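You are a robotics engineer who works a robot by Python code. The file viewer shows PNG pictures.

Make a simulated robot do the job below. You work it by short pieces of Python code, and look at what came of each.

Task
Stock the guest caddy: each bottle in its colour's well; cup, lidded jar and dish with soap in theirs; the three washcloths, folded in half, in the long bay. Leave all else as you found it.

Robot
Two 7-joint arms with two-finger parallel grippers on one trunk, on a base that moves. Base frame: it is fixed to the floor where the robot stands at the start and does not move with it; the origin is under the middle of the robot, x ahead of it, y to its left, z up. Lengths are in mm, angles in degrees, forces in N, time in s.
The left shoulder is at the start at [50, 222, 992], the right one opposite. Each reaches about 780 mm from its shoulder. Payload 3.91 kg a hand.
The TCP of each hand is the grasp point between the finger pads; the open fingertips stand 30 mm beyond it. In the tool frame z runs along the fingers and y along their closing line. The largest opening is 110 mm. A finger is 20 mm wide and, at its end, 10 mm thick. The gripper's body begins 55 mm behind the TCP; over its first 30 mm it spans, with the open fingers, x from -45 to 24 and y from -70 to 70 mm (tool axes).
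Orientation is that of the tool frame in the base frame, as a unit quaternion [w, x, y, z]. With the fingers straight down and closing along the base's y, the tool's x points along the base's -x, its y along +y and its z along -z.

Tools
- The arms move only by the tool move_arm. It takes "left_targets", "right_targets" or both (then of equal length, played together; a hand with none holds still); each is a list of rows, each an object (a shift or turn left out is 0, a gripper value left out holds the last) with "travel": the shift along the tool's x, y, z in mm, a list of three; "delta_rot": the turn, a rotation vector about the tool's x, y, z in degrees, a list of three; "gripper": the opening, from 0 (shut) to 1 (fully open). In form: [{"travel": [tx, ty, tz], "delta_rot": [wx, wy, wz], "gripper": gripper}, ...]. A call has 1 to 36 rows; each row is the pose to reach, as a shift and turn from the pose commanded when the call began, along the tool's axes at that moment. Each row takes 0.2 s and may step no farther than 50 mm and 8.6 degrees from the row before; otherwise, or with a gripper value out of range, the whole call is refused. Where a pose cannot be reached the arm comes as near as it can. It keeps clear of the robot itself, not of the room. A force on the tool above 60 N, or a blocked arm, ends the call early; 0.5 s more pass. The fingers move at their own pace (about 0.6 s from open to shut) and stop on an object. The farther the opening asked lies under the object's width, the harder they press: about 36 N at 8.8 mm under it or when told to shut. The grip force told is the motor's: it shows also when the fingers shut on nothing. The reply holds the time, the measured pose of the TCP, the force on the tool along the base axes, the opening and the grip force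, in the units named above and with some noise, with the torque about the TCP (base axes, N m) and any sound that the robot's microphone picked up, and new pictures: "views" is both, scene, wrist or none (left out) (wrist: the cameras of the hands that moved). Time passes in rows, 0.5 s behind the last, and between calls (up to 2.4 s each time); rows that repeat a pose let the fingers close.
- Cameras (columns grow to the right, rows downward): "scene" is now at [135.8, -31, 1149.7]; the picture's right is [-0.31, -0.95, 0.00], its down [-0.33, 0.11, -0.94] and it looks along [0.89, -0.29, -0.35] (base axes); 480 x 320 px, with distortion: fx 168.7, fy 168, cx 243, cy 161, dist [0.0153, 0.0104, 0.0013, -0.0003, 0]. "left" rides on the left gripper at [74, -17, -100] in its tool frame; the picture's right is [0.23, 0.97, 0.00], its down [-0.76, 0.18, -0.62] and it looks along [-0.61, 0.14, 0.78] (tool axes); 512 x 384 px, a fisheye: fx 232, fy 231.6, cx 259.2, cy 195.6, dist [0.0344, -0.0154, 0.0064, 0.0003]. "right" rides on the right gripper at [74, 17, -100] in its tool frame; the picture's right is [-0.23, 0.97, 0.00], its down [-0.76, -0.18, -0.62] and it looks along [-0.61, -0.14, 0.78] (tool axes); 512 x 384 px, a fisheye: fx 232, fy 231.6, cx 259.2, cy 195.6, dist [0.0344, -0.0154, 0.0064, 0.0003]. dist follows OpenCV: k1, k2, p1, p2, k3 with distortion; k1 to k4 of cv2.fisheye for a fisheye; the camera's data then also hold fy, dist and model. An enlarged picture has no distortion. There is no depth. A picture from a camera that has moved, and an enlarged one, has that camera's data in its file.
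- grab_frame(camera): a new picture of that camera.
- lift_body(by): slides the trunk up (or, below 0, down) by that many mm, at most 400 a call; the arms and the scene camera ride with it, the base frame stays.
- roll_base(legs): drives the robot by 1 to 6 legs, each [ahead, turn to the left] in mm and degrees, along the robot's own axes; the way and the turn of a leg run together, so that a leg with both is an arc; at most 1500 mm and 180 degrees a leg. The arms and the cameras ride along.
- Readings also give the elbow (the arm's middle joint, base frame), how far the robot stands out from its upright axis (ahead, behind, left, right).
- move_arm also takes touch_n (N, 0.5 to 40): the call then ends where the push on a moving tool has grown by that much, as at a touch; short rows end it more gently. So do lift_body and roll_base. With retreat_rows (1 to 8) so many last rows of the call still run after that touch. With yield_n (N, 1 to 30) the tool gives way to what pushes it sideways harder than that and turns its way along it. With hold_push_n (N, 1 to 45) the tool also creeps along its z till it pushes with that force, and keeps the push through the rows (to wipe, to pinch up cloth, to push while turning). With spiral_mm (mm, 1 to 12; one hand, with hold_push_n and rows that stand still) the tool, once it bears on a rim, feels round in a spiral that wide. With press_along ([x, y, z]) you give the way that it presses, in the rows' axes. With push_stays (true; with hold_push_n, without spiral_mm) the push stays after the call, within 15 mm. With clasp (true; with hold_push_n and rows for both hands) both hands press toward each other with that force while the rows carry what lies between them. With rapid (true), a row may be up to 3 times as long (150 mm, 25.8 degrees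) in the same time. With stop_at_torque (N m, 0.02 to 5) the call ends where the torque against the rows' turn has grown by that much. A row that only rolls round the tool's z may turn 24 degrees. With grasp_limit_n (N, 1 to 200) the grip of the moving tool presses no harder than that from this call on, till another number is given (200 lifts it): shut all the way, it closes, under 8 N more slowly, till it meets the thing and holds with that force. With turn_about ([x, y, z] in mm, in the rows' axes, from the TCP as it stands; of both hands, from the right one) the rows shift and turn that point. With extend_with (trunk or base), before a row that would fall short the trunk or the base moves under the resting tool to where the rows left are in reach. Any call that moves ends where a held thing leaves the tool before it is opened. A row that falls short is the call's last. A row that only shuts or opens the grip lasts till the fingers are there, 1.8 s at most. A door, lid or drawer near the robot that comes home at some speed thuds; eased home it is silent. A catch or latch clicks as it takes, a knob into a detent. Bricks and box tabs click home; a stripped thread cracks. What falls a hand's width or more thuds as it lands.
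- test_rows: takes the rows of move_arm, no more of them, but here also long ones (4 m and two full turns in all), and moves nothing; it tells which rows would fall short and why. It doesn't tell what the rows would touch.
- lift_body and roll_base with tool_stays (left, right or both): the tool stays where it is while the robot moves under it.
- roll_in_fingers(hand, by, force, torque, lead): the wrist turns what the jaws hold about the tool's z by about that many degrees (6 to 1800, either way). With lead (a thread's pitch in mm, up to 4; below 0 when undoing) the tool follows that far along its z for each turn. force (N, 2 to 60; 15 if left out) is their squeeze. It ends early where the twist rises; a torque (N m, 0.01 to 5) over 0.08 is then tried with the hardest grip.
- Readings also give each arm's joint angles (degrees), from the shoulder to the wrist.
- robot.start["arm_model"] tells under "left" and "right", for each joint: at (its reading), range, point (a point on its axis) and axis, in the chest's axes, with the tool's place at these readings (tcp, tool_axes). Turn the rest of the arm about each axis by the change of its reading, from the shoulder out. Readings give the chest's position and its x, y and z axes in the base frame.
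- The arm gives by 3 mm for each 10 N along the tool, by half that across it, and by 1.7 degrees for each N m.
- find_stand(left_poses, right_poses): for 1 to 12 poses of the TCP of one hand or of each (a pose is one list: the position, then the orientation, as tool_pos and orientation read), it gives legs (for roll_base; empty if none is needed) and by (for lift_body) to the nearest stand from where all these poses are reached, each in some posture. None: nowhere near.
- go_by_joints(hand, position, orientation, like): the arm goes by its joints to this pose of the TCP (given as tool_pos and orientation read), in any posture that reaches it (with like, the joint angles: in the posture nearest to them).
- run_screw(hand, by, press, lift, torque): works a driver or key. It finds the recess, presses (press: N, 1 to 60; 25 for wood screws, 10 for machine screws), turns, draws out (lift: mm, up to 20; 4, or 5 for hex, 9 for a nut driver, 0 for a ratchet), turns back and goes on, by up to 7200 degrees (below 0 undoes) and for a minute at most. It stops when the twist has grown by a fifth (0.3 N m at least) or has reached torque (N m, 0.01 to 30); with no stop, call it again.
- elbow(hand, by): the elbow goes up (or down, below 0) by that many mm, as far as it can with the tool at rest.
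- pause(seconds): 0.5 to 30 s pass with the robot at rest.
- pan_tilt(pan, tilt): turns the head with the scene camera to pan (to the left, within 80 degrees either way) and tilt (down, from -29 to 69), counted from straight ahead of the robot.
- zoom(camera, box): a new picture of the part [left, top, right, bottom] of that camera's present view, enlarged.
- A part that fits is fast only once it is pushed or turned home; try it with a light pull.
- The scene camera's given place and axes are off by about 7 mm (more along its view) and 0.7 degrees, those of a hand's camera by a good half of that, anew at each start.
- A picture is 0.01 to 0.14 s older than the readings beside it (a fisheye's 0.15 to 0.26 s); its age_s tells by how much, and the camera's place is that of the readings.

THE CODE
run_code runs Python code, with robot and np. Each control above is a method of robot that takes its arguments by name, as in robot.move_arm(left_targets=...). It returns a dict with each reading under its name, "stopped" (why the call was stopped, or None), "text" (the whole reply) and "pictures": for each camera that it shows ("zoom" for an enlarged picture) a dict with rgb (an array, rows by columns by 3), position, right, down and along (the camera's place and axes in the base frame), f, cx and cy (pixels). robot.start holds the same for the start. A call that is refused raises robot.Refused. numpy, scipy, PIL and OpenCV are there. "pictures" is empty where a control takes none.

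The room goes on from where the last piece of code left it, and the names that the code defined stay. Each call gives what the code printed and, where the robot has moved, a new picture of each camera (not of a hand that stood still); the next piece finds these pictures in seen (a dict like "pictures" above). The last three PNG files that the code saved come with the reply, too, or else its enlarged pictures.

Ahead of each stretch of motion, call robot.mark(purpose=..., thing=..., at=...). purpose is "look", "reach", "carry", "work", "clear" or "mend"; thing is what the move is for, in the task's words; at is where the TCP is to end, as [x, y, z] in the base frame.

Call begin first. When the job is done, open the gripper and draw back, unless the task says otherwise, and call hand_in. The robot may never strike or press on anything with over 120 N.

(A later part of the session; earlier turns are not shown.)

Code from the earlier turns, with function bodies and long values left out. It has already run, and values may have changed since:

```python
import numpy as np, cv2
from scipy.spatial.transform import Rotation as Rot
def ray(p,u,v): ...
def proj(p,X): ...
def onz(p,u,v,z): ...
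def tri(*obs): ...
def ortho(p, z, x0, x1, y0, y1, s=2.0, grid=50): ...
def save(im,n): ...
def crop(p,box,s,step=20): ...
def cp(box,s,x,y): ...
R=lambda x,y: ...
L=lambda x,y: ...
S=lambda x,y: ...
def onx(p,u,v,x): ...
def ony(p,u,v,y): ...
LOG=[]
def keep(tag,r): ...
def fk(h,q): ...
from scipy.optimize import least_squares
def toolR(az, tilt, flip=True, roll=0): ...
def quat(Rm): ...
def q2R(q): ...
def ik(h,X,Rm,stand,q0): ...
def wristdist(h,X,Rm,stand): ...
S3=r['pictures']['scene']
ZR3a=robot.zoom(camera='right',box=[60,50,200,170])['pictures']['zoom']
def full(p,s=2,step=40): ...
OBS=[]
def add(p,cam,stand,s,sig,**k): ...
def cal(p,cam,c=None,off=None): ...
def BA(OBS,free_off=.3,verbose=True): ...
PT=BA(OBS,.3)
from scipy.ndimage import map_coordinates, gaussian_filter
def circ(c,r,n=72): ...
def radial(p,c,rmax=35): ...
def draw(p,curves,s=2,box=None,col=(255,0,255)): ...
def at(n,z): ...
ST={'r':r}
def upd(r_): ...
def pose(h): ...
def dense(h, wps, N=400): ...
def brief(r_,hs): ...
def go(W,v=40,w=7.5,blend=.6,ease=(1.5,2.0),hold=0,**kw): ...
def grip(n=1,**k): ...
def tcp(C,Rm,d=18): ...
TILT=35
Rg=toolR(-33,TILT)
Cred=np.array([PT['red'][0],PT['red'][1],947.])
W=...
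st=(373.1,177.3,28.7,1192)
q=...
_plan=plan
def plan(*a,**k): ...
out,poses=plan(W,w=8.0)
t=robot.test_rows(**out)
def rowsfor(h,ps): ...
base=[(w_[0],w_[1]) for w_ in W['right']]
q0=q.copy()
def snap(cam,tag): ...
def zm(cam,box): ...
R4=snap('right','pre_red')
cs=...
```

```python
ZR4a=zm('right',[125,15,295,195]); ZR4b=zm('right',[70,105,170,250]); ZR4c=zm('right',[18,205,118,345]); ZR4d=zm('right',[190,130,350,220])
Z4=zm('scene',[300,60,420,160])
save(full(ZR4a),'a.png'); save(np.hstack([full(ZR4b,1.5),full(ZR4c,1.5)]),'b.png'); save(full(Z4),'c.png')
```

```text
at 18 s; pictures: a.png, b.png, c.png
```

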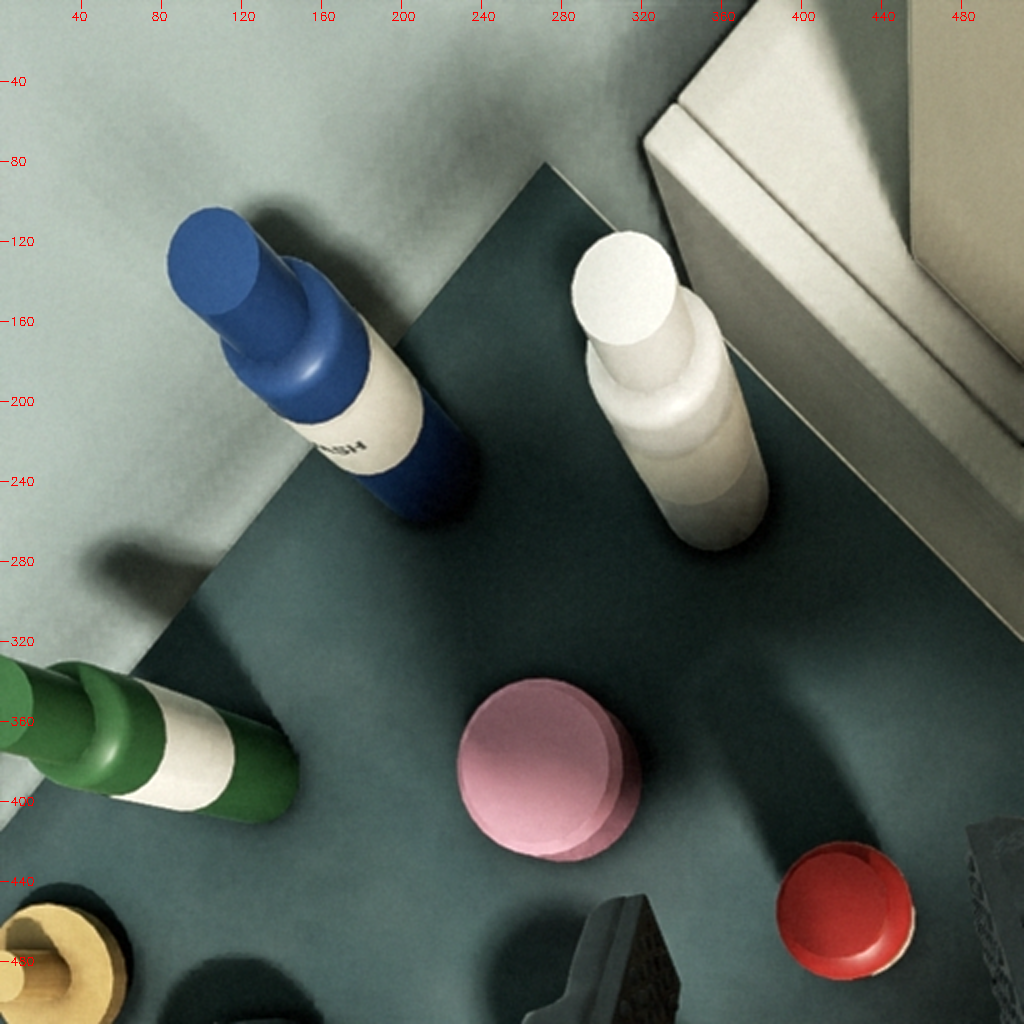

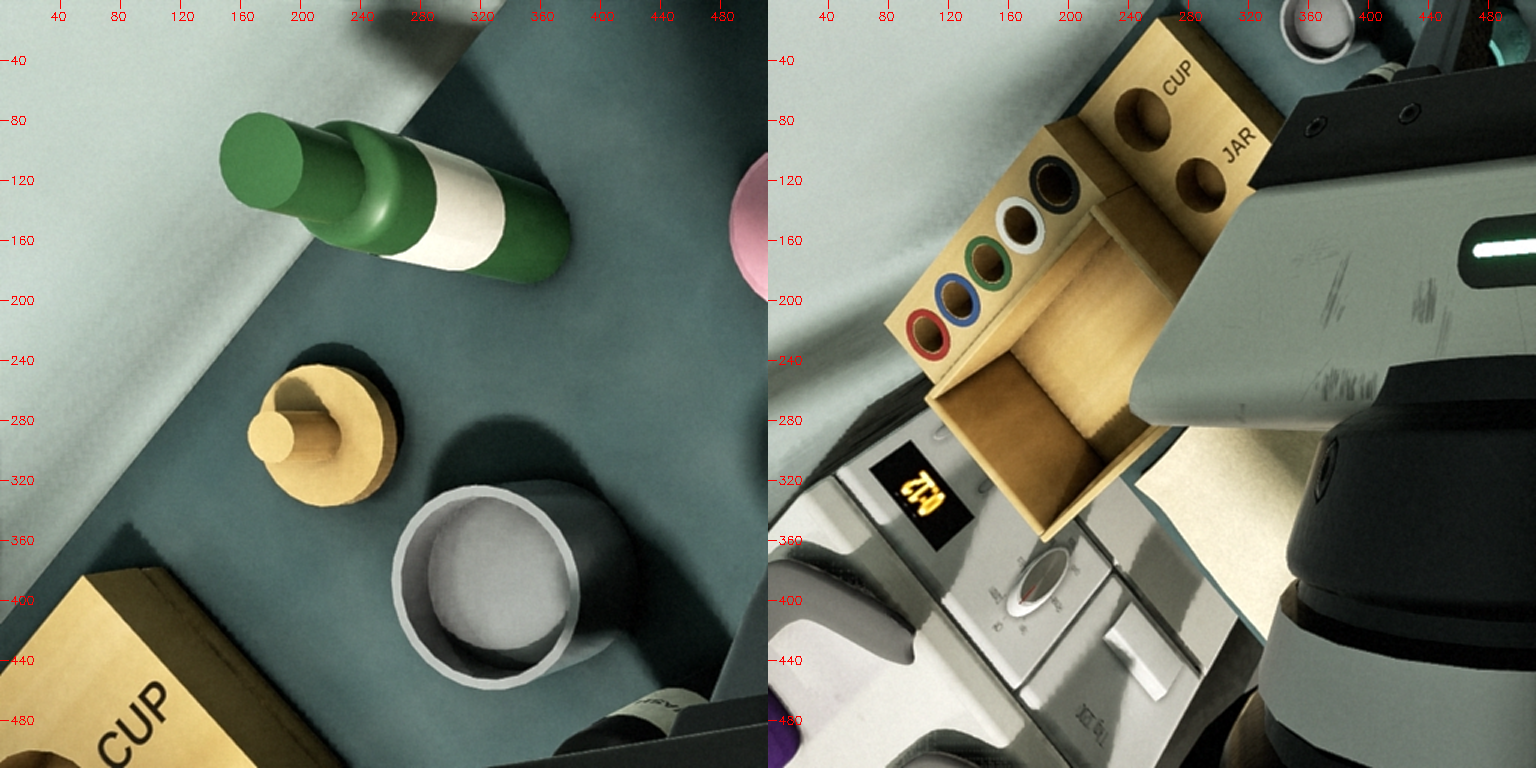

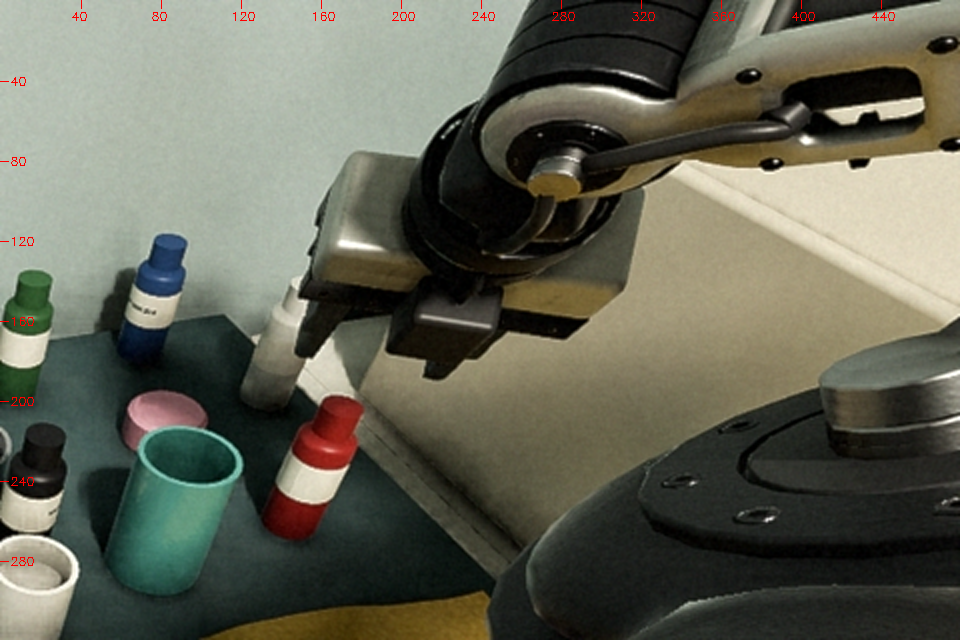

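```python
add(ZR4a,'right',1,2,.8,blue=(213.5,261),white=(624,288),soap=(533,766),red=(837,905),tfr=(546,162))
add(ZR4b,'right',1,1.5,1.0,green=(261.5,161),knob=(271,436.5),dish=(485.5,587),brt=(83,575))
add(ZR4c,'right',1,1.5,1.0,wcup=(374.5,119.5),wjar=(433,185),wblack=(287,185),wwhite=(252.5,225),wgreen=(221.5,263),wblue=(190,300),wred=(160,335),kbrt=(276,125),blt=(116,324),flt=(275,543),cfl=(367,483))
PT=BA(OBS,.3)
def fingers(h,op=None):
    P,Rr=pose(h); op=ST['r'][h+'_opening'] if op is None else op; cs=[]
    for sgn in(-1,1):
        t=np.linspace(0,1,12)[:,None]
        for a,b in[((-10,0,30),(10,0,30)),((10,0,30),(10,0,-30)),((-10,0,30),(-10,0,-30)),((10,0,30),(10,10,30))]:
            L_=np.array(a)*(1-t)+np.array(b)*t; L_[:,1]=sgn*(L_[:,1]+op/2); cs.append(P+L_@Rr.T)
    return cs
save(draw(cal(ZR4d,'right'),fingers('right')+[circ(PT['red'],11,30)],2),'a.png')
```

```text
scene [ 3.27  2.85 -7.38  0.33 -0.45  0.48] [1.04 1.08 0.66 0.07 0.08 0.04]
left [ 1.23  0.25  2.09  0.08 -0.12 -0.25] [1.46 1.54 2.   0.17 0.14 0.09]
right [-2.4  -1.95 -5.59  0.15  0.11  0.21] [0.73 0.77 0.99 0.09 0.07 0.06]
off [ 0.45  0.37 -0.01  0.   -0.  ] rms 0.774159503445143
black [914.  -88.8 949.6] [1.1 0.6 1.4]
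blt [1089.2  444.8  908.5] [1.4 1.5 1.7]
blue [1091.8 -258.2  949.3] [1.3 0.5 1.5]
brt [1090.8   30.8  888.1] [0.8 0.5 1.4]
cfl [817.4 431.9 870.1] [0.8 1.  1.6]
cfr [812.5 203.1 868.6] [0.8 0.6 1.6]
cnr [580.8 209.1 867.8] [1.  0.9 1.6]
cup [ 882.7 -160.   944.4] [1.  0.7 1.5]
dish [986.3 -76.7 894.2] [0.7 0.5 1.4]
flt [841.8 443.8 916.5] [0.9 1.  1.5]
frt [841.6  29.9 887.8] [0.7 0.6 1.6]
fwr [841.  154.4 917.7] [1.  0.7 2.5]
green [1068.6 -150.3  949.9] [0.9 0.4 1.4]
jar [853.2 -63.3 914.9] [0.8 0.6 1.5]
kbrt [1090.9  155.7  907.8] [1.1 0.8 1.5]
knob [1068.8  -56.6  892.4] [0.8 0.5 1.4]
pfl [816.5 166.7 870.1] [0.8 0.6 1.7]
pfr [812.7 -61.7 869.5] [0.9 1.7 2.8]
pnl [586.7 172.9 867.6] [1.  0.9 1.5]
red [ 896.  -257.9  950.2] [0.7 0.5 1.4]
soap [ 991.9 -222.5  887.7] [0.8 0.6 1.5]
tfr [1124.5 -347.3  863. ] [1.8 1.  2.2]
tnr [ 572.4 -347.7  860.5] [2.5 2.  2.8]
wblack [1050.4  186.6  908.5] [1.  0.7 1.5]
wblue [1050.2  354.5  908.6] [1.2 1.  1.5]
wcup [1043.3  108.4  888.4] [1.  0.6 1.5]
wgreen [1050.6  298.4  908. ] [1.1 0.9 1.5]
white [1017.3 -314.7  949.9] [1.1 0.7 1.5]
wjar [968.5 108.2 888.2] [0.8 0.6 1.5]
wred [1050.1  410.1  908.7] [1.2 1.1 1.5]
wsoap [889.7 108.4 888.2] [0.9 0.6 1.6]
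wwhite [1050.7  242.6  908.6] [1.1 0.8 1.5]
yfl [818.7 -98.7 868.1] [0.8 0.7 1.5]
yfr [ 813.2 -327.1  869.5] [1.  1.  1.7]
ynl [586.7 -92.6 868.3] [3.5 1.5 3.6]
ynr [ 580.6 -318.3  870.9] [2.2 1.8 2.6]
at 18 s; pictures: a.png
```

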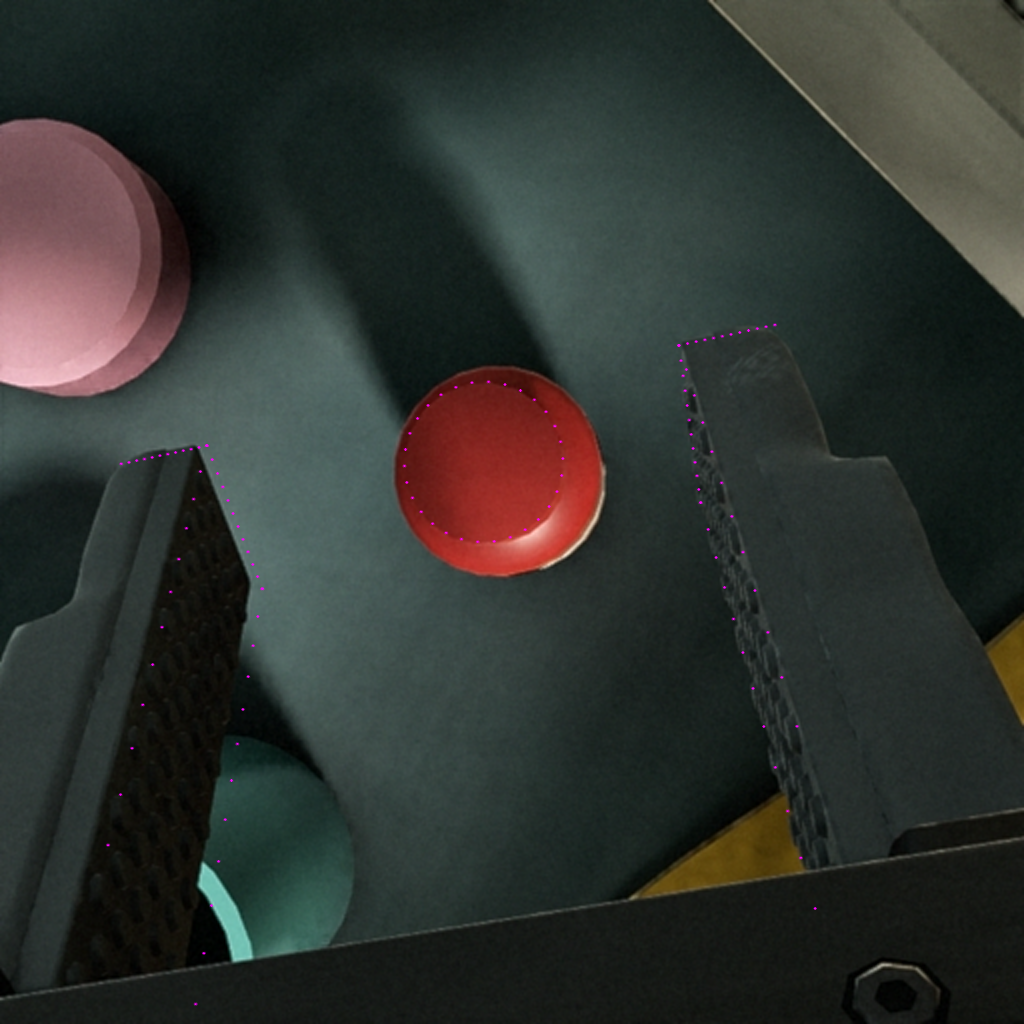

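```python
CZ=948.5
Cred=np.array([PT['red'][0],PT['red'][1],CZ]); 
robot.mark(purpose='reach',thing='red bottle',at=[float(x) for x in tcp(Cred,Rg)])
r=go({'right':[(tcp(Cred,Rg),Rg,40)]},v=25)
r=grip(right=14)
R5=snap('right','grip_red'); ZR5=zm('right',[190,110,350,220]); Z5=zm('scene',[300,95,375,160])
save(draw(cal(ZR5,'right'),fingers('right')+[circ(PT['red'],11,30)],2),'a.png'); save(full(Z5),'b.png')
```

```text
right 4 rows; off [0.4 0.3 0.2] [-0.1  -0.14  0.35]
right t 18.9 pos [887.8, -252.0, 963.4] F [0.7, 1.6, 3.0] open 40.9 grip 0.1 q [51.2, 119.4, -83.7, 116.0, -128.2, 45.1, 85.8] elb [567.0, -277.0, 1274.0] chest 1192.1
  > right joints allow a turn about the tool's z of: [100.0, -320.0]
right t 19.8 pos [888.0, -251.7, 964.7] F [1.6, 1.7, 3.1] open 20.8 grip 28.7 q [51.1, 119.4, -83.3, 116.0, -127.6, 45.3, 85.3] elb [567.0, -277.0, 1275.0] chest 1192.1
  > right joints allow a turn about the tool's z of: [100.0, -320.0]
at 20 s; pictures: scene, right, a.png, b.png
```

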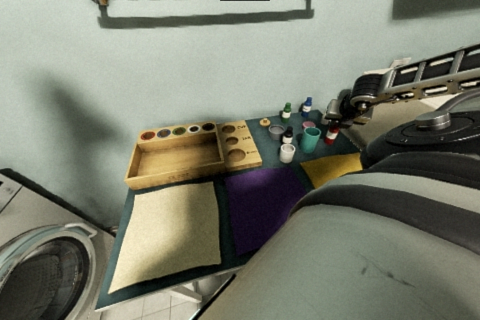

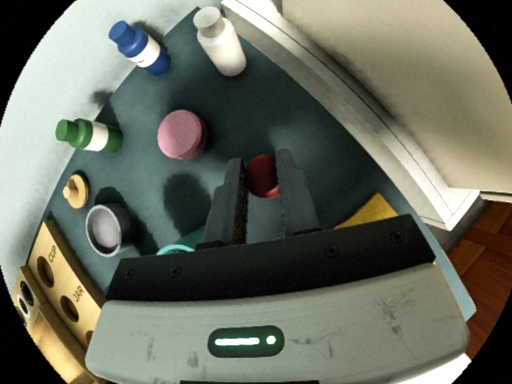

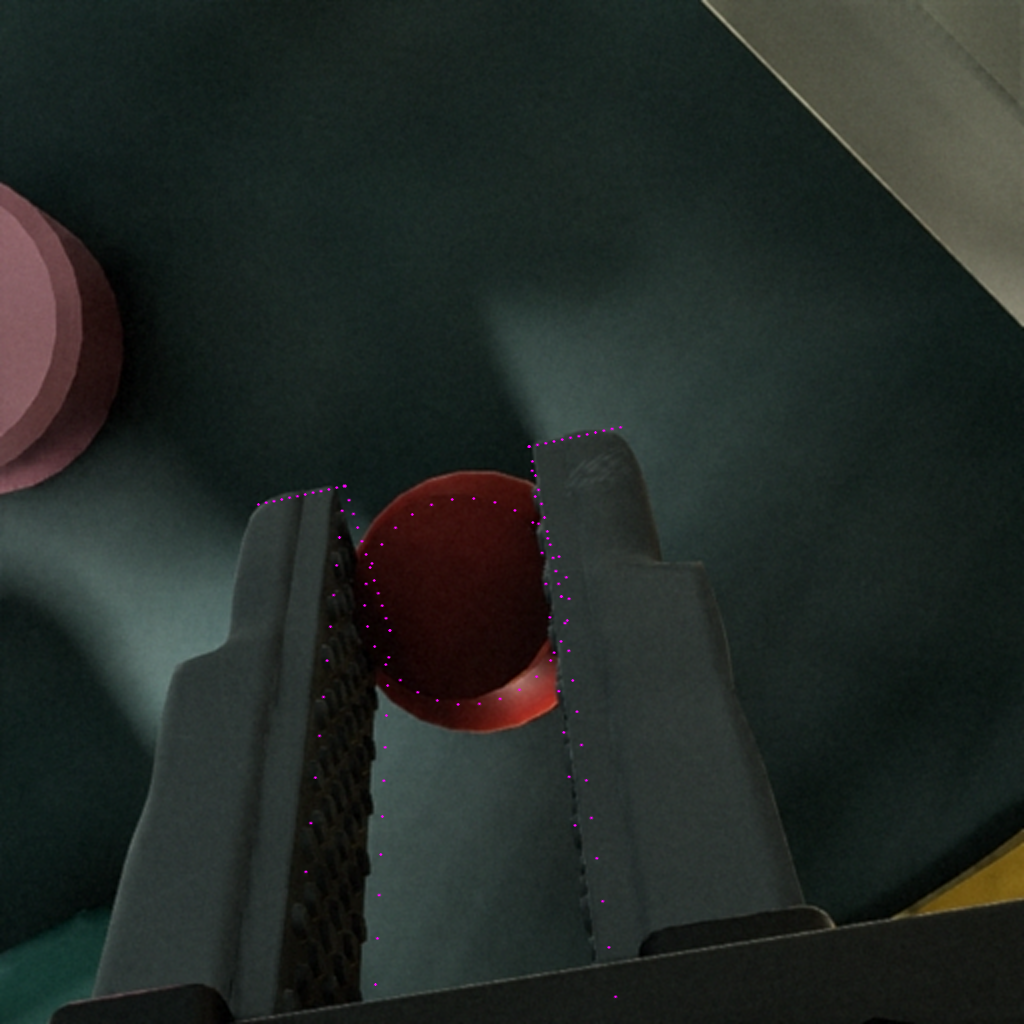

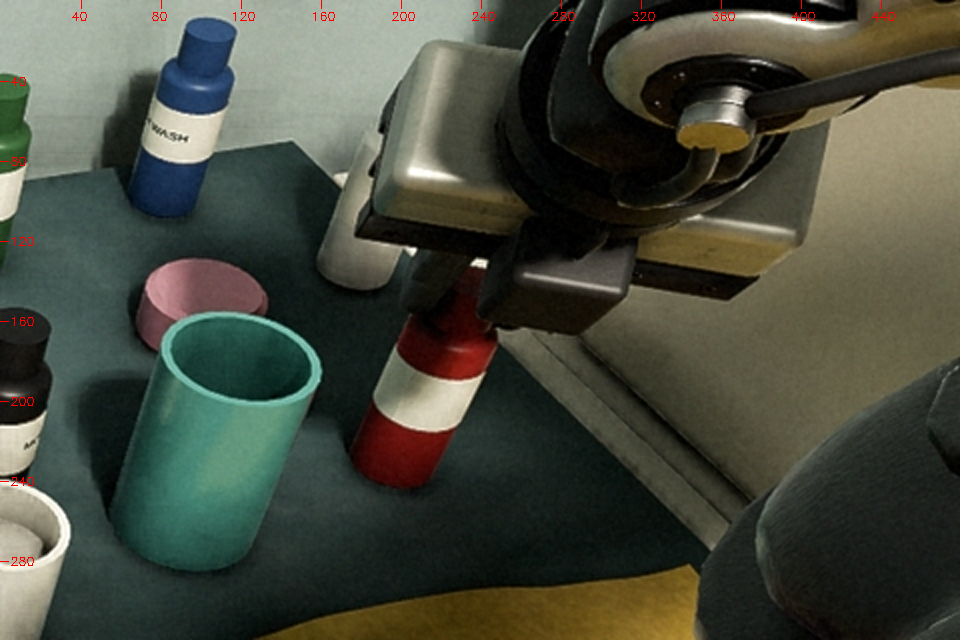

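```python
TZ=866.
def Rz(a): return Rot.from_euler('z',a,degrees=True).as_matrix()
HELD={}
def take(h,bottom,az):
    P,Rr=pose(h); b=Rr.T@(np.array(bottom,float)-P); HELD[h]=dict(b=b,R=Rr,az=az,up=Rr.T@[0,0,1.]); print('bottom in tool',b.round(2))
def held(h,bottom,az):
    H=HELD[h]; Rr=Rz(az-H['az'])@H['R']; return (np.array(bottom,float)-Rr@H['b'],Rr)
def heldnow(h,up=0):
    P,Rr=pose(h); H=HELD[h]; return P+Rr@(H['b']+up*H['up'])
take('right',at('red',TZ),-33)
wx,wy=PT['wred'][:2]
W={'right':[held('right',at('red',TZ+100),-33),held('right',[965,0,975],0),held('right',[wx-8,wy-25,958],34),held('right',[wx,wy,924],36)]}
print(robot.test_rows(**plan(W,v=[35,45,45,25])[0])['text'])
robot.mark(purpose='carry',thing='red bottle',at=[float(x) for x in held('right',[wx,wy,872],36)[0]])
r=go(W,v=[35,45,45,25])
R6=snap('right','over_wred'); ZR6=zm('right',[190,110,350,220])
def hb(h,r_=15,ups=(0,60)):
    H=HELD[h]; P,Rr=pose(h); u=Rr@H['up']; e1=np.cross(u,[0,1,0]); e1/=np.linalg.norm(e1); e2=np.cross(u,e1); a=np.linspace(0,2*np.pi,36,endpoint=False)
    return [heldnow(h,k)+r_*(np.outer(np.cos(a),e1)+np.outer(np.sin(a),e2)) for k in ups]
uv=proj(cal(S3,'scene'),[wx,wy,940])[0]; Z6=zm('scene',[uv[0]-42,uv[1]-28,uv[0]+42,uv[1]+28])
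cs=hb('right')+[circ(PT[n],25.5,60) for n in('wred','wblue','wgreen')]+[circ(PT['wred'],16.5,40)]
save(draw(cal(ZR6,'right'),cs,2),'a.png'); save(draw(cal(Z6,'scene'),cs,2),'b.png'); print(heldnow('right'))
```

```text
bottom in tool [-48.44   0.8   86.59]
every row is in reach
right 21 rows; off [ 0.3 -0.8 -0.9] [ 0.14 -0.37 -0.31]
right t 24.4 pos [1041.8, 404.0, 1021.8] F [1.1, 2.1, 1.0] open 20.8 grip 28.5 q [74.5, 12.9, -57.3, 52.9, -135.3, 70.5, 25.8] elb [800.0, 100.0, 1124.0] chest 1192.0
  > right joints allow a turn about the tool's z of: [160.0, -200.0]
[1051.1282149  409.4772268  923.1715208]
at 24 s; pictures: scene, right, a.png, b.png
```

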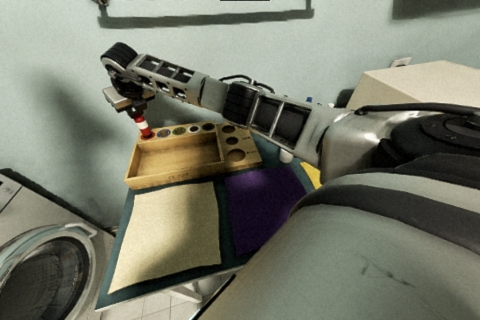

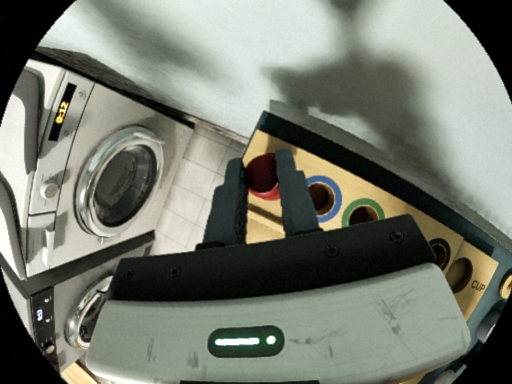

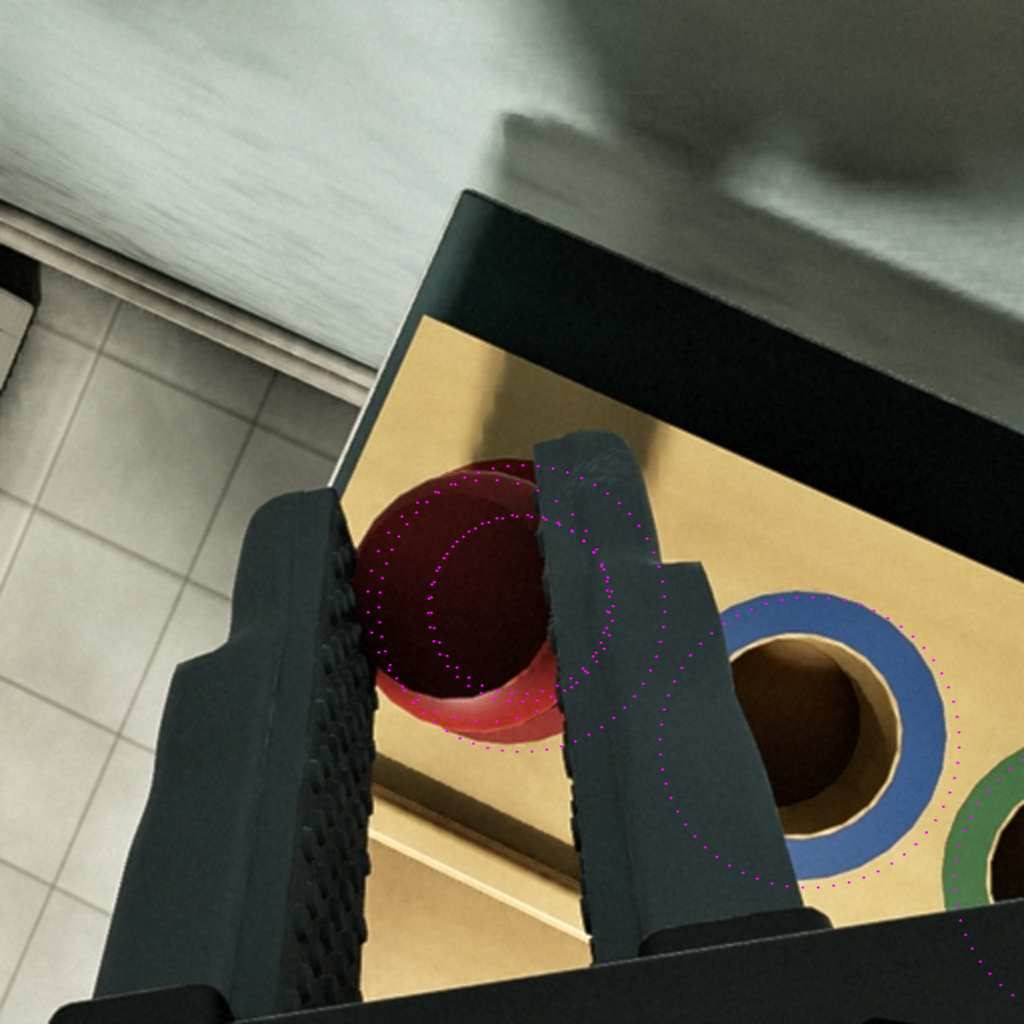

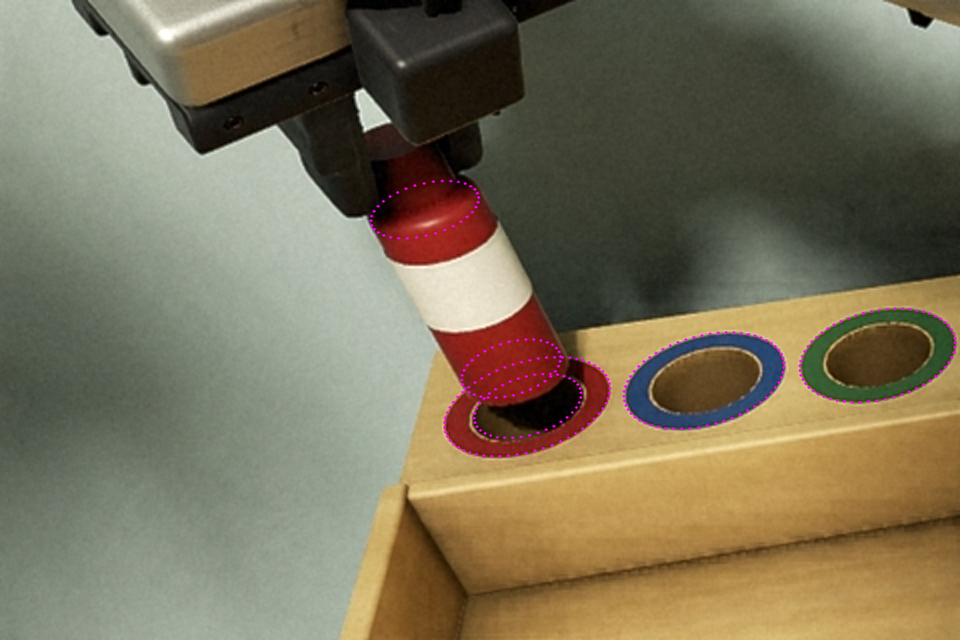

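```python
def fitc(p,c,r0,band=3.,rtol=.8,sig=.8,tol=.3,amask=None,mind=3.):
    # fit a horizontal circle at height c[2]; returns centre, radius, share of inliers, inlier points
    g=gaussian_filter(p['rgb'].astype(float),(sig,sig,0)); H,W_=g.shape[:2]; n=120
    a=np.linspace(0,2*np.pi,n,endpoint=False); rs=np.arange(r0-band,r0+band,.1); pts=[]; ids=[]
    for i,ai in enumerate(a):
        if amask is not None and not amask(np.degrees(ai)): continue
        X=np.stack([c[0]+rs*np.cos(ai),c[1]+rs*np.sin(ai),np.full(len(rs),c[2])],1); uv=proj(p,X)
        if uv.min()<2 or uv[:,0].max()>W_-3 or uv[:,1].max()>H-3: continue
        v=np.stack([map_coordinates(g[...,k],[uv[:,1],uv[:,0]],order=1) for k in range(3)],1)
        d=np.linalg.norm(np.gradient(gaussian_filter(v,(1.5,0)),axis=0),axis=1)/ (np.linalg.norm(np.gradient(uv,axis=0),axis=1))
        for j in range(1,len(d)-1):
            if d[j]>d[j-1] and d[j]>=d[j+1] and d[j]>mind and d[j]>.35*d.max(): pts.append(X[j,:2]); ids.append(i)
    pts=np.array(pts); best=(-1,)
    G=np.arange(-band+.5,band-.49,.2)
    for dx in G:
        for dy in G:
            dd=np.linalg.norm(pts-[c[0]+dx,c[1]+dy],axis=1)
            for rr_ in np.arange(r0-rtol,r0+rtol+.01,.2):
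                sc_=np.exp(-((dd-rr_)/tol)**2).sum()
                if sc_>best[0]: best=(sc_,c[0]+dx,c[1]+dy,rr_)
    x=np.array(best[1:])
    for it in range(3):
        m=np.abs(np.linalg.norm(pts-x[:2],axis=1)-x[2])<tol*1.5
        x=least_squares(lambda y:np.r_[np.linalg.norm(pts[m]-y[:2],axis=1)-y[2],(y[2]-r0)*.15/max(rtol,.01)],x).x
    return np.array([x[0],x[1],c[2]]),round(x[2],2),round(m.sum()/n,2),np.c_[pts[m],np.full(m.sum(),c[2])]
ZR6b=zm('right',[280,150,400,240])
q=cal(ZR6b,'right'); cs=[]
for n,r0 in(('wblue',25.2),('wblue',17),('wgreen',25.2)):
    f_=fitc(q,PT[n],r0,3.5); print('wrist',n,(f_[0]-PT[n]).round(2),f_[1:3]); cs.append(f_[3])
q=cal(ZR6,'right'); cs=[]
f_=fitc(q,PT['wred'],25.1,3.5,.1,mind=1); print('wrist wred',(f_[0]-PT['wred']).round(2),f_[1:3]); cs.append(f_[3])
for up,r0 in((58,15),(84,11)):
    c=heldnow('right',up); f_=fitc(q,c,r0,3,.4,mind=1); print('held',up,(f_[0]-c).round(2),f_[1:3]); cs.append(f_[3])
save(draw(q,cs,2),'a.png')
q=cal(Z6,'scene'); cs=[]
for n in('wred','wblue','wgreen'):
    f_=fitc(q,PT[n],25.2,3); print('scene',n,(f_[0]-PT[n]).round(2),f_[1:3]); cs.append(f_[3])
c=heldnow('right'); f_=fitc(q,c,15,3,.3,amask=lambda a:110<a<290); print('scene bottom',(f_[0]-c).round(2),f_[1:3]); cs.append(f_[3])
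save(draw(q,cs,2),'b.png')
```

```text
wrist wblue [0.12 2.44 0.  ] (np.float64(25.4), np.float64(0.62))
wrist wblue [0.15 2.41 0.  ] (np.float64(17.21), np.float64(0.67))
wrist wgreen [-0.26  2.33  0.  ] (np.float64(25.47), np.float64(0.52))
wrist wred [-0.    3.06  0.  ] (np.float64(25.23), np.float64(0.64))
held 58 [0.32 2.61 0.  ] (np.float64(14.94), np.float64(0.68))
held 84 [-0.37  1.67  0.  ] (np.float64(11.04), np.float64(0.75))
scene wred [-0.83 -0.18  0.  ] (np.float64(25.46), np.float64(0.78))
scene wblue [-0.63 -0.42  0.  ] (np.float64(25.43), np.float64(0.99))
scene wgreen [-0.1  -0.27  0.  ] (np.float64(25.56), np.float64(0.87))
scene bottom [-2.02 -1.06  0.  ] (np.float64(15.43), np.float64(0.42))
at 24 s; pictures: a.png, b.png
```

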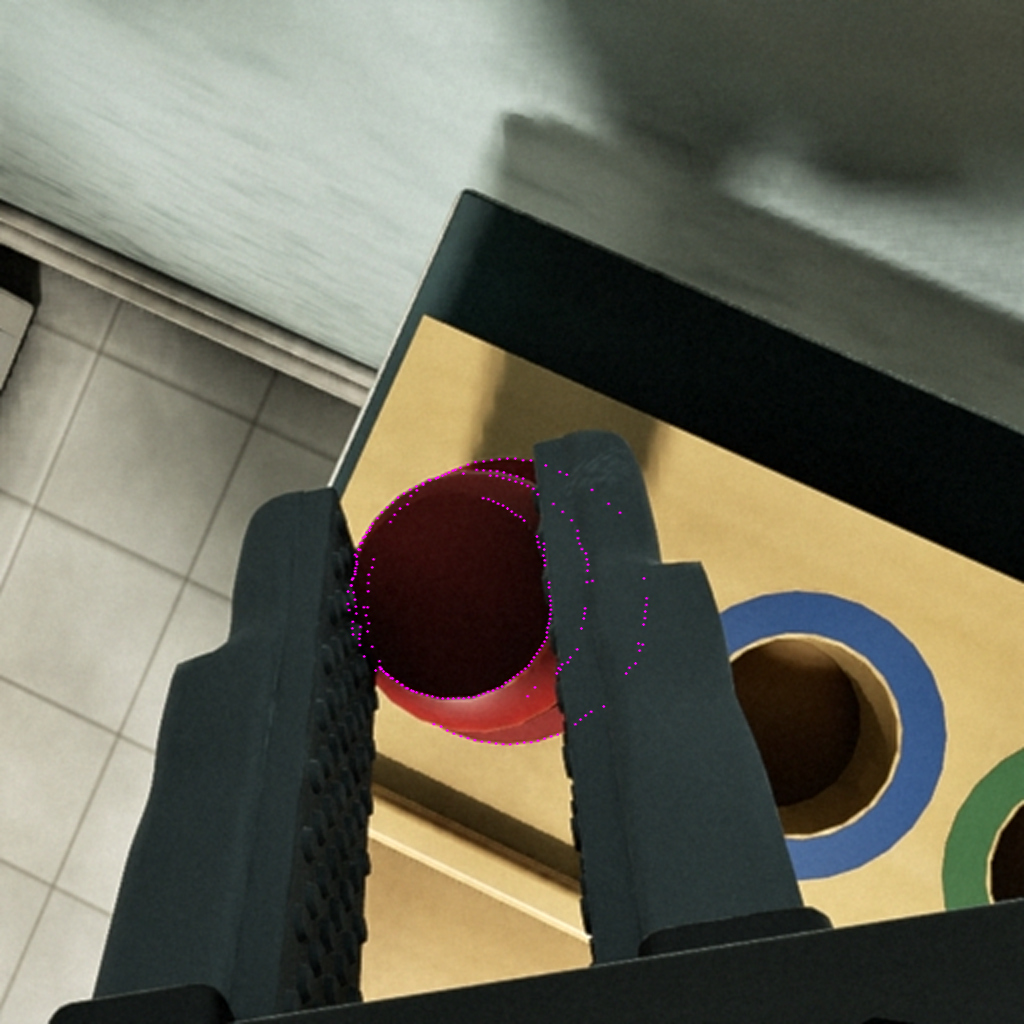

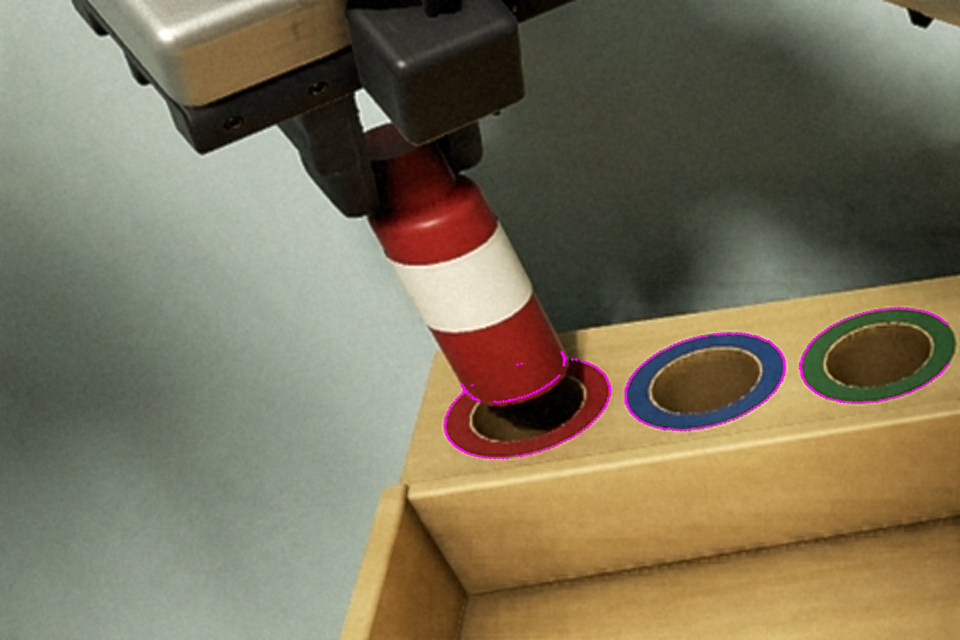

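```python
q=cal(ZR6,'right'); cb=PT['wblue']+[.12,2.42,0]
for uvp in((860,720),(838,780),(795,805),(845,668)):
    o,d=ray(q,uvp[0]/2-.5,uvp[1]/2-.5); zs=np.arange(850,905,.2); X=o+np.outer((zs-o[2])/d[2],d); e=np.linalg.norm(X[:,:2]-cb[:2],axis=1)-17.0
    print(uvp,zs[np.argmin(np.abs(e))].round(1))
```

```text
(860, 720) 874.0
(838, 780) 875.2
(795, 805) 875.0
(845, 668) 880.8
at 24 s; pictures: none, as the robot has not moved
```

```python
def lower(h,xy,az,z_align,z_slow,z_end,touch=6,v=5,vs=1.6):
    W={h:[held(h,[xy[0],xy[1],z_align],az),held(h,[xy[0],xy[1],z_slow],az),held(h,[xy[0],xy[1],z_end],az)]}
    r_=go(W,v=[v,v,vs],ease=(.5,.5),blend=.3,touch_n=touch); print('bottom',heldnow(h).round(1)); return r_
r=lower('right',PT['wred'][:2]+[.1,.6],36,916,878,869)
Z7=zm('scene',[uv[0]-42,uv[1]-28,uv[0]+42,uv[1]+28]); save(draw(cal(Z7,'scene'),hb('right',15,(60,))+hb('right',11,(84,)),2),'a.png')
```

```text
right 16 rows; off [0.8 0.1 5.8] [-0.24  0.34  0.14]
right t 28.0 pos [1042.4, 405.5, 973.5] F [0.3, -0.2, 2.1] open 20.8 grip 28.2 q [70.9, 11.8, -58.7, 49.4, -136.0, 65.0, 25.0] elb [793.0, 104.0, 1105.0] chest 1192.0
STOPPED stopped in row 16 (right hand): the force on the tool changed by as much as was asked; the commanded pose now lies on the row's line, as far along as the tool got
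  > right joints allow a turn about the tool's z of: [160.0, -200.0]
  > stopped in row 16 (right hand): the force on the tool changed by as much as was asked; the commanded pose now lies on the row's line, as far along as the tool got
bottom [1050.5  410.4  874.7]
at 28 s; pictures: scene, right, a.png
```

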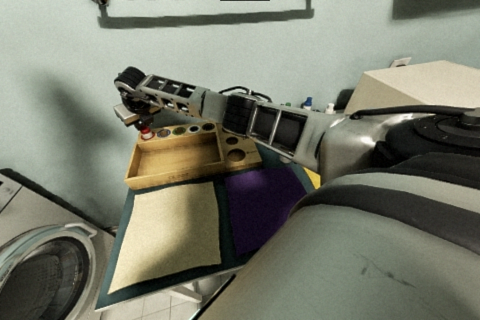

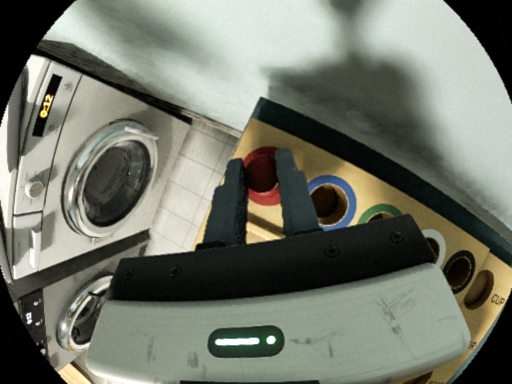

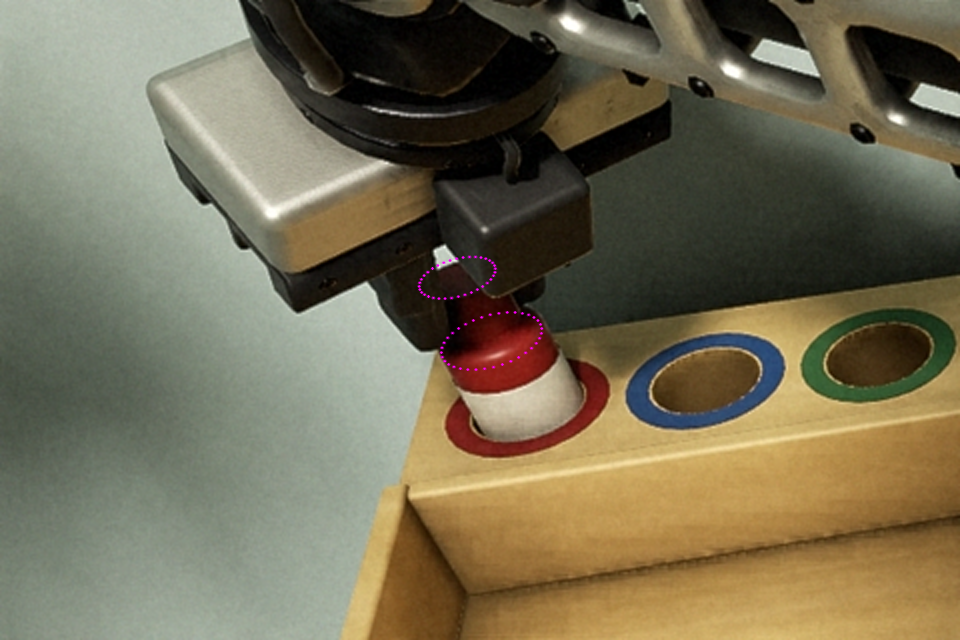

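```python
print('warmer corner',tri((cal(ZR4a,'right'),456,128),(cal(ZR3a,'right'),122.5,298.5)))
def release_go(h,op,wps,n=2,v=40,w=7.5,**kw):
    ST['g'+h]=op
    out,poses=plan({h:wps},v,w); rows=[{'gripper':op/110}]*n+out[h+'_targets']
    r_=upd(robot.move_arm(**{h+'_targets':rows},**kw)); ST['g'+h]=poses[h][1]
    P,Rr=pose(h); print(len(rows),'rows; off',(P-wps[-1][0]).round(1),np.degrees(Rot.from_matrix(Rr@wps[-1][1].T).as_rotvec()).round(2)); brief(r_,[h]); return r_
def pre_of(n,az,up=45,back=12):
    Rr=toolR(az,TILT); C=np.array([PT[n][0],PT[n][1],CZ]); return tcp(C+Rz(az)@[-back,0,up],Rr),Rr
P,Rr=pose('right'); HELD.pop('right')
pb,Rb=pre_of('blue',-18)
robot.mark(purpose='reach',thing='blue bottle',at=[float(x) for x in tcp(at('blue',CZ),Rb)])
r=release_go('right',44,[(P+[-8,-5,50],Rr,44),(np.array([1030,60,1035.]),toolR(6,TILT),48),(pb,Rb,48)],v=[30,45,45])
def look_cap(n):
    p=snap('right','pre_'+n); u=proj(cal(p,'right'),PT[n])[0]; z_=zm('right',[u[0]-50,u[1]-50,u[0]+50,u[1]+50]); q=cal(z_,'right')
    f1=fitc(q,at(n,950),11,3,.3,mind=1.5); f2=fitc(q,at(n,TZ+58),15,3,.3,mind=1.5)
    print('cap',(f1[0]-at(n,950)).round(2),f1[1:3],'body',(f2[0]-at(n,TZ+58)).round(2),f2[1:3])
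    save(draw(q,[f1[3],f2[3]],1.5),'a.png'); return f1[0],f2[0]
c1,c2=look_cap('blue')
```

```text
warmer corner (array([1035.21917362, -411.52110805,  839.85538783]), [0.9, 0.9])
21 rows; off [ 0.7  0.3 -2.1] [ 0.39 -0.06 -0.09]
right t 33.5 pos [1071.2, -251.0, 1006.1] F [-0.4, 3.1, 0.6] open 46.8 grip 0.0 q [38.0, 91.1, -45.2, 71.9, -106.0, 53.1, 35.2] elb [682.0, -247.0, 1194.0] chest 1192.0
  > right joints allow a turn about the tool's z of: [130.0, -200.0]
cap [1.4  1.92 0.  ] (np.float64(11.12), np.float64(0.87)) body [1.97 1.21 0.  ] (np.float64(15.45), np.float64(0.62))
at 33 s; pictures: scene, right, a.png
```

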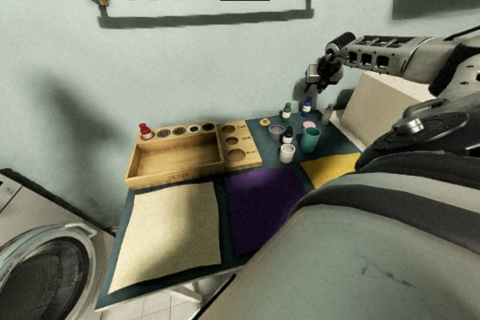

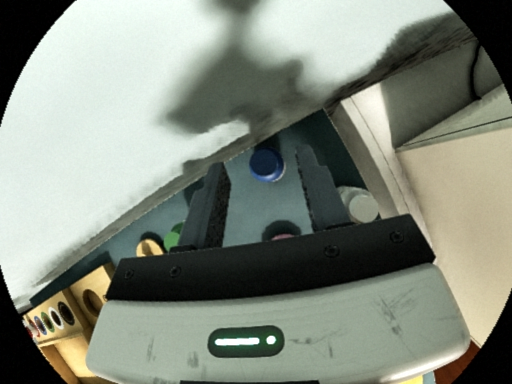

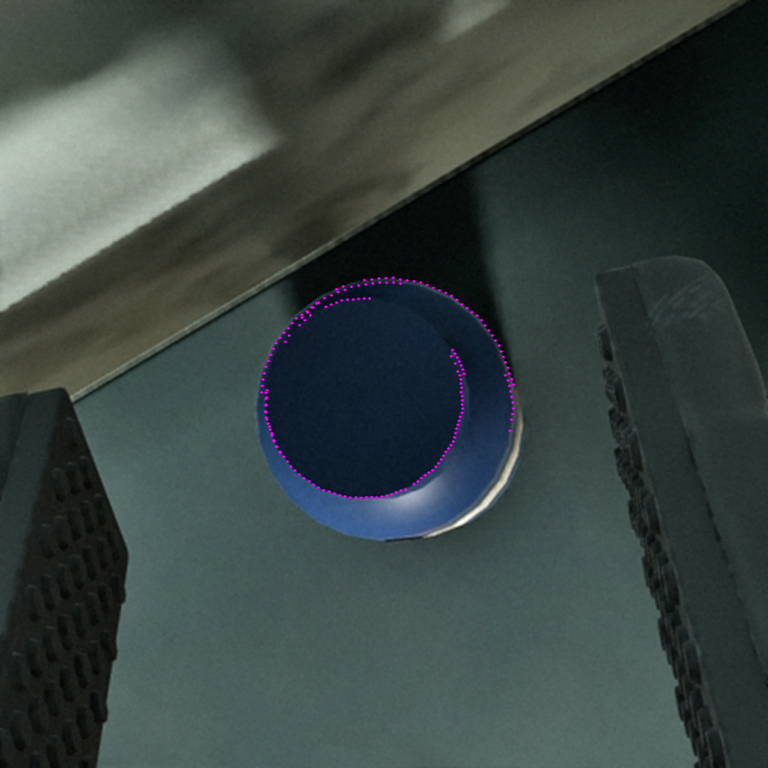

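```python
def pick_bottle(n,az,c):
    Rr=toolR(az,TILT); C=np.array([c[0],c[1],CZ])+Rz(az)@[0,-.8,0]
    go({'right':[(tcp(C,Rr),Rr,38)]},v=22); r_=grip(right=14)
    assert 19<r_['right_opening']<23
    z_=zm('right',[215,125,315,225]); q=cal(z_,'right'); f1=fitc(q,[c[0],c[1],950],11,3,.3,mind=1.)
    print('cap in hand',(f1[0]-[c[0],c[1],950]).round(2),f1[1:3]); save(draw(q,[f1[3]],1.2),'a.png')
    cc=f1[0] if np.linalg.norm(f1[0][:2]-c[:2])<1.8 else c
    P,Rn=pose('right'); b=np.array([cc[0],cc[1],TZ]); b=b-Rn[:,1]*((b-P)@Rn[:,1]+.8)   # centred between the pads
    take('right',b,az); return b
WELL={n:PT[n]+[0.1,2.3,0] for n in('wred','wblue','wgreen','wwhite','wblack')}
def carry_bottle(n,b,az0,az1,lift=102):
    wx,wy=WELL['w'+n][:2]; xm=min(1040,(b[0]+wx)/2)
    W={'right':[held('right',b+[-4 if b[0]>1060 else 0,0,lift],az0),held('right',[xm,(b[1]+wy)/2,TZ+lift+4],(az0+az1)/2),held('right',[wx-5,wy-25,960],az1-2),held('right',[wx,wy,922],az1)]}
    robot.mark(purpose='carry',thing=n+' bottle',at=[float(x) for x in held('right',[wx,wy,874],az1)[0]])
    return go(W,v=[35,45,45,22])
def look_well(n,nb):
    z_=zm('right',[200,120,390,250]); q=cal(z_,'right'); cs=[]
    for k in [n]+nb:
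        c0=WELL.get(k,PT[k]); f_=fitc(q,c0,25.4,3,.15,mind=2); print('wrist',k,(f_[0]-c0).round(2),f_[1:3]); cs.append(f_[3])
    im1=draw(q,cs+hb('right',11,(84,)),1.5,col=(255,0,255))
    u=proj(cal(S3,'scene'),WELL[n]+[0,0,25])[0]; zs=zm('scene',[u[0]-42,u[1]-28,u[0]+42,u[1]+28]); q=cal(zs,'scene')
    save(im1,'b.png'); save(draw(q,hb('right',15,(0,))+[circ(WELL[n],25.4,60)],2),'c.png'); print('bottom - well',(heldnow('right')-WELL[n]).round(2))
b=pick_bottle('blue',-18,c1)
r=carry_bottle('blue',b,-18,30)
look_well('wblue',['wgreen'])
```

```text
right 4 rows; off [-0.9  0.  -0. ] [0.02 0.11 0.02]
right t 34.5 pos [1082.2, -253.8, 963.2] F [0.7, 1.0, 0.6] open 38.8 grip 0.1 q [36.3, 85.8, -46.3, 66.0, -108.0, 48.9, 34.0] elb [695.0, -237.0, 1171.0] chest 1192.0
  > right joints allow a turn about the tool's z of: [130.0, -200.0]
right t 35.3 pos [1082.8, -254.0, 964.7] F [-0.3, 1.6, 2.1] open 20.8 grip 28.3 q [36.6, 85.6, -46.2, 66.1, -109.0, 49.3, 34.3] elb [696.0, -237.0, 1170.0] chest 1192.0
  > right joints allow a turn about the tool's z of: [130.0, -200.0]
cap in hand [-1.45 -0.13  0.  ] (np.float64(11.16), np.float64(0.78))
bottom in tool [-49.17  -0.8   86.06]
right 20 rows; off [-1.3 -0.4  1. ] [ 0.22 -0.07  0.08]
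right t 39.8 pos [1041.0, 351.8, 1021.7] F [1.1, -0.6, 1.0] open 20.8 grip 28.4 q [70.6, 21.7, -55.9, 66.4, -137.7, 76.2, 33.5] elb [807.0, 54.0, 1109.0] chest 1191.7
  > right joints allow a turn about the tool's z of: [150.0, -220.0]
wrist wblue [ 0.74 -0.7   0.  ] (np.float64(25.45), np.float64(0.33))
wrist wgreen [ 0.27 -0.73  0.  ] (np.float64(25.47), np.float64(0.67))
bottom - well [-1.2   0.03 14.43]
at 40 s; pictures: scene, right, a.png, b.png, c.png
```

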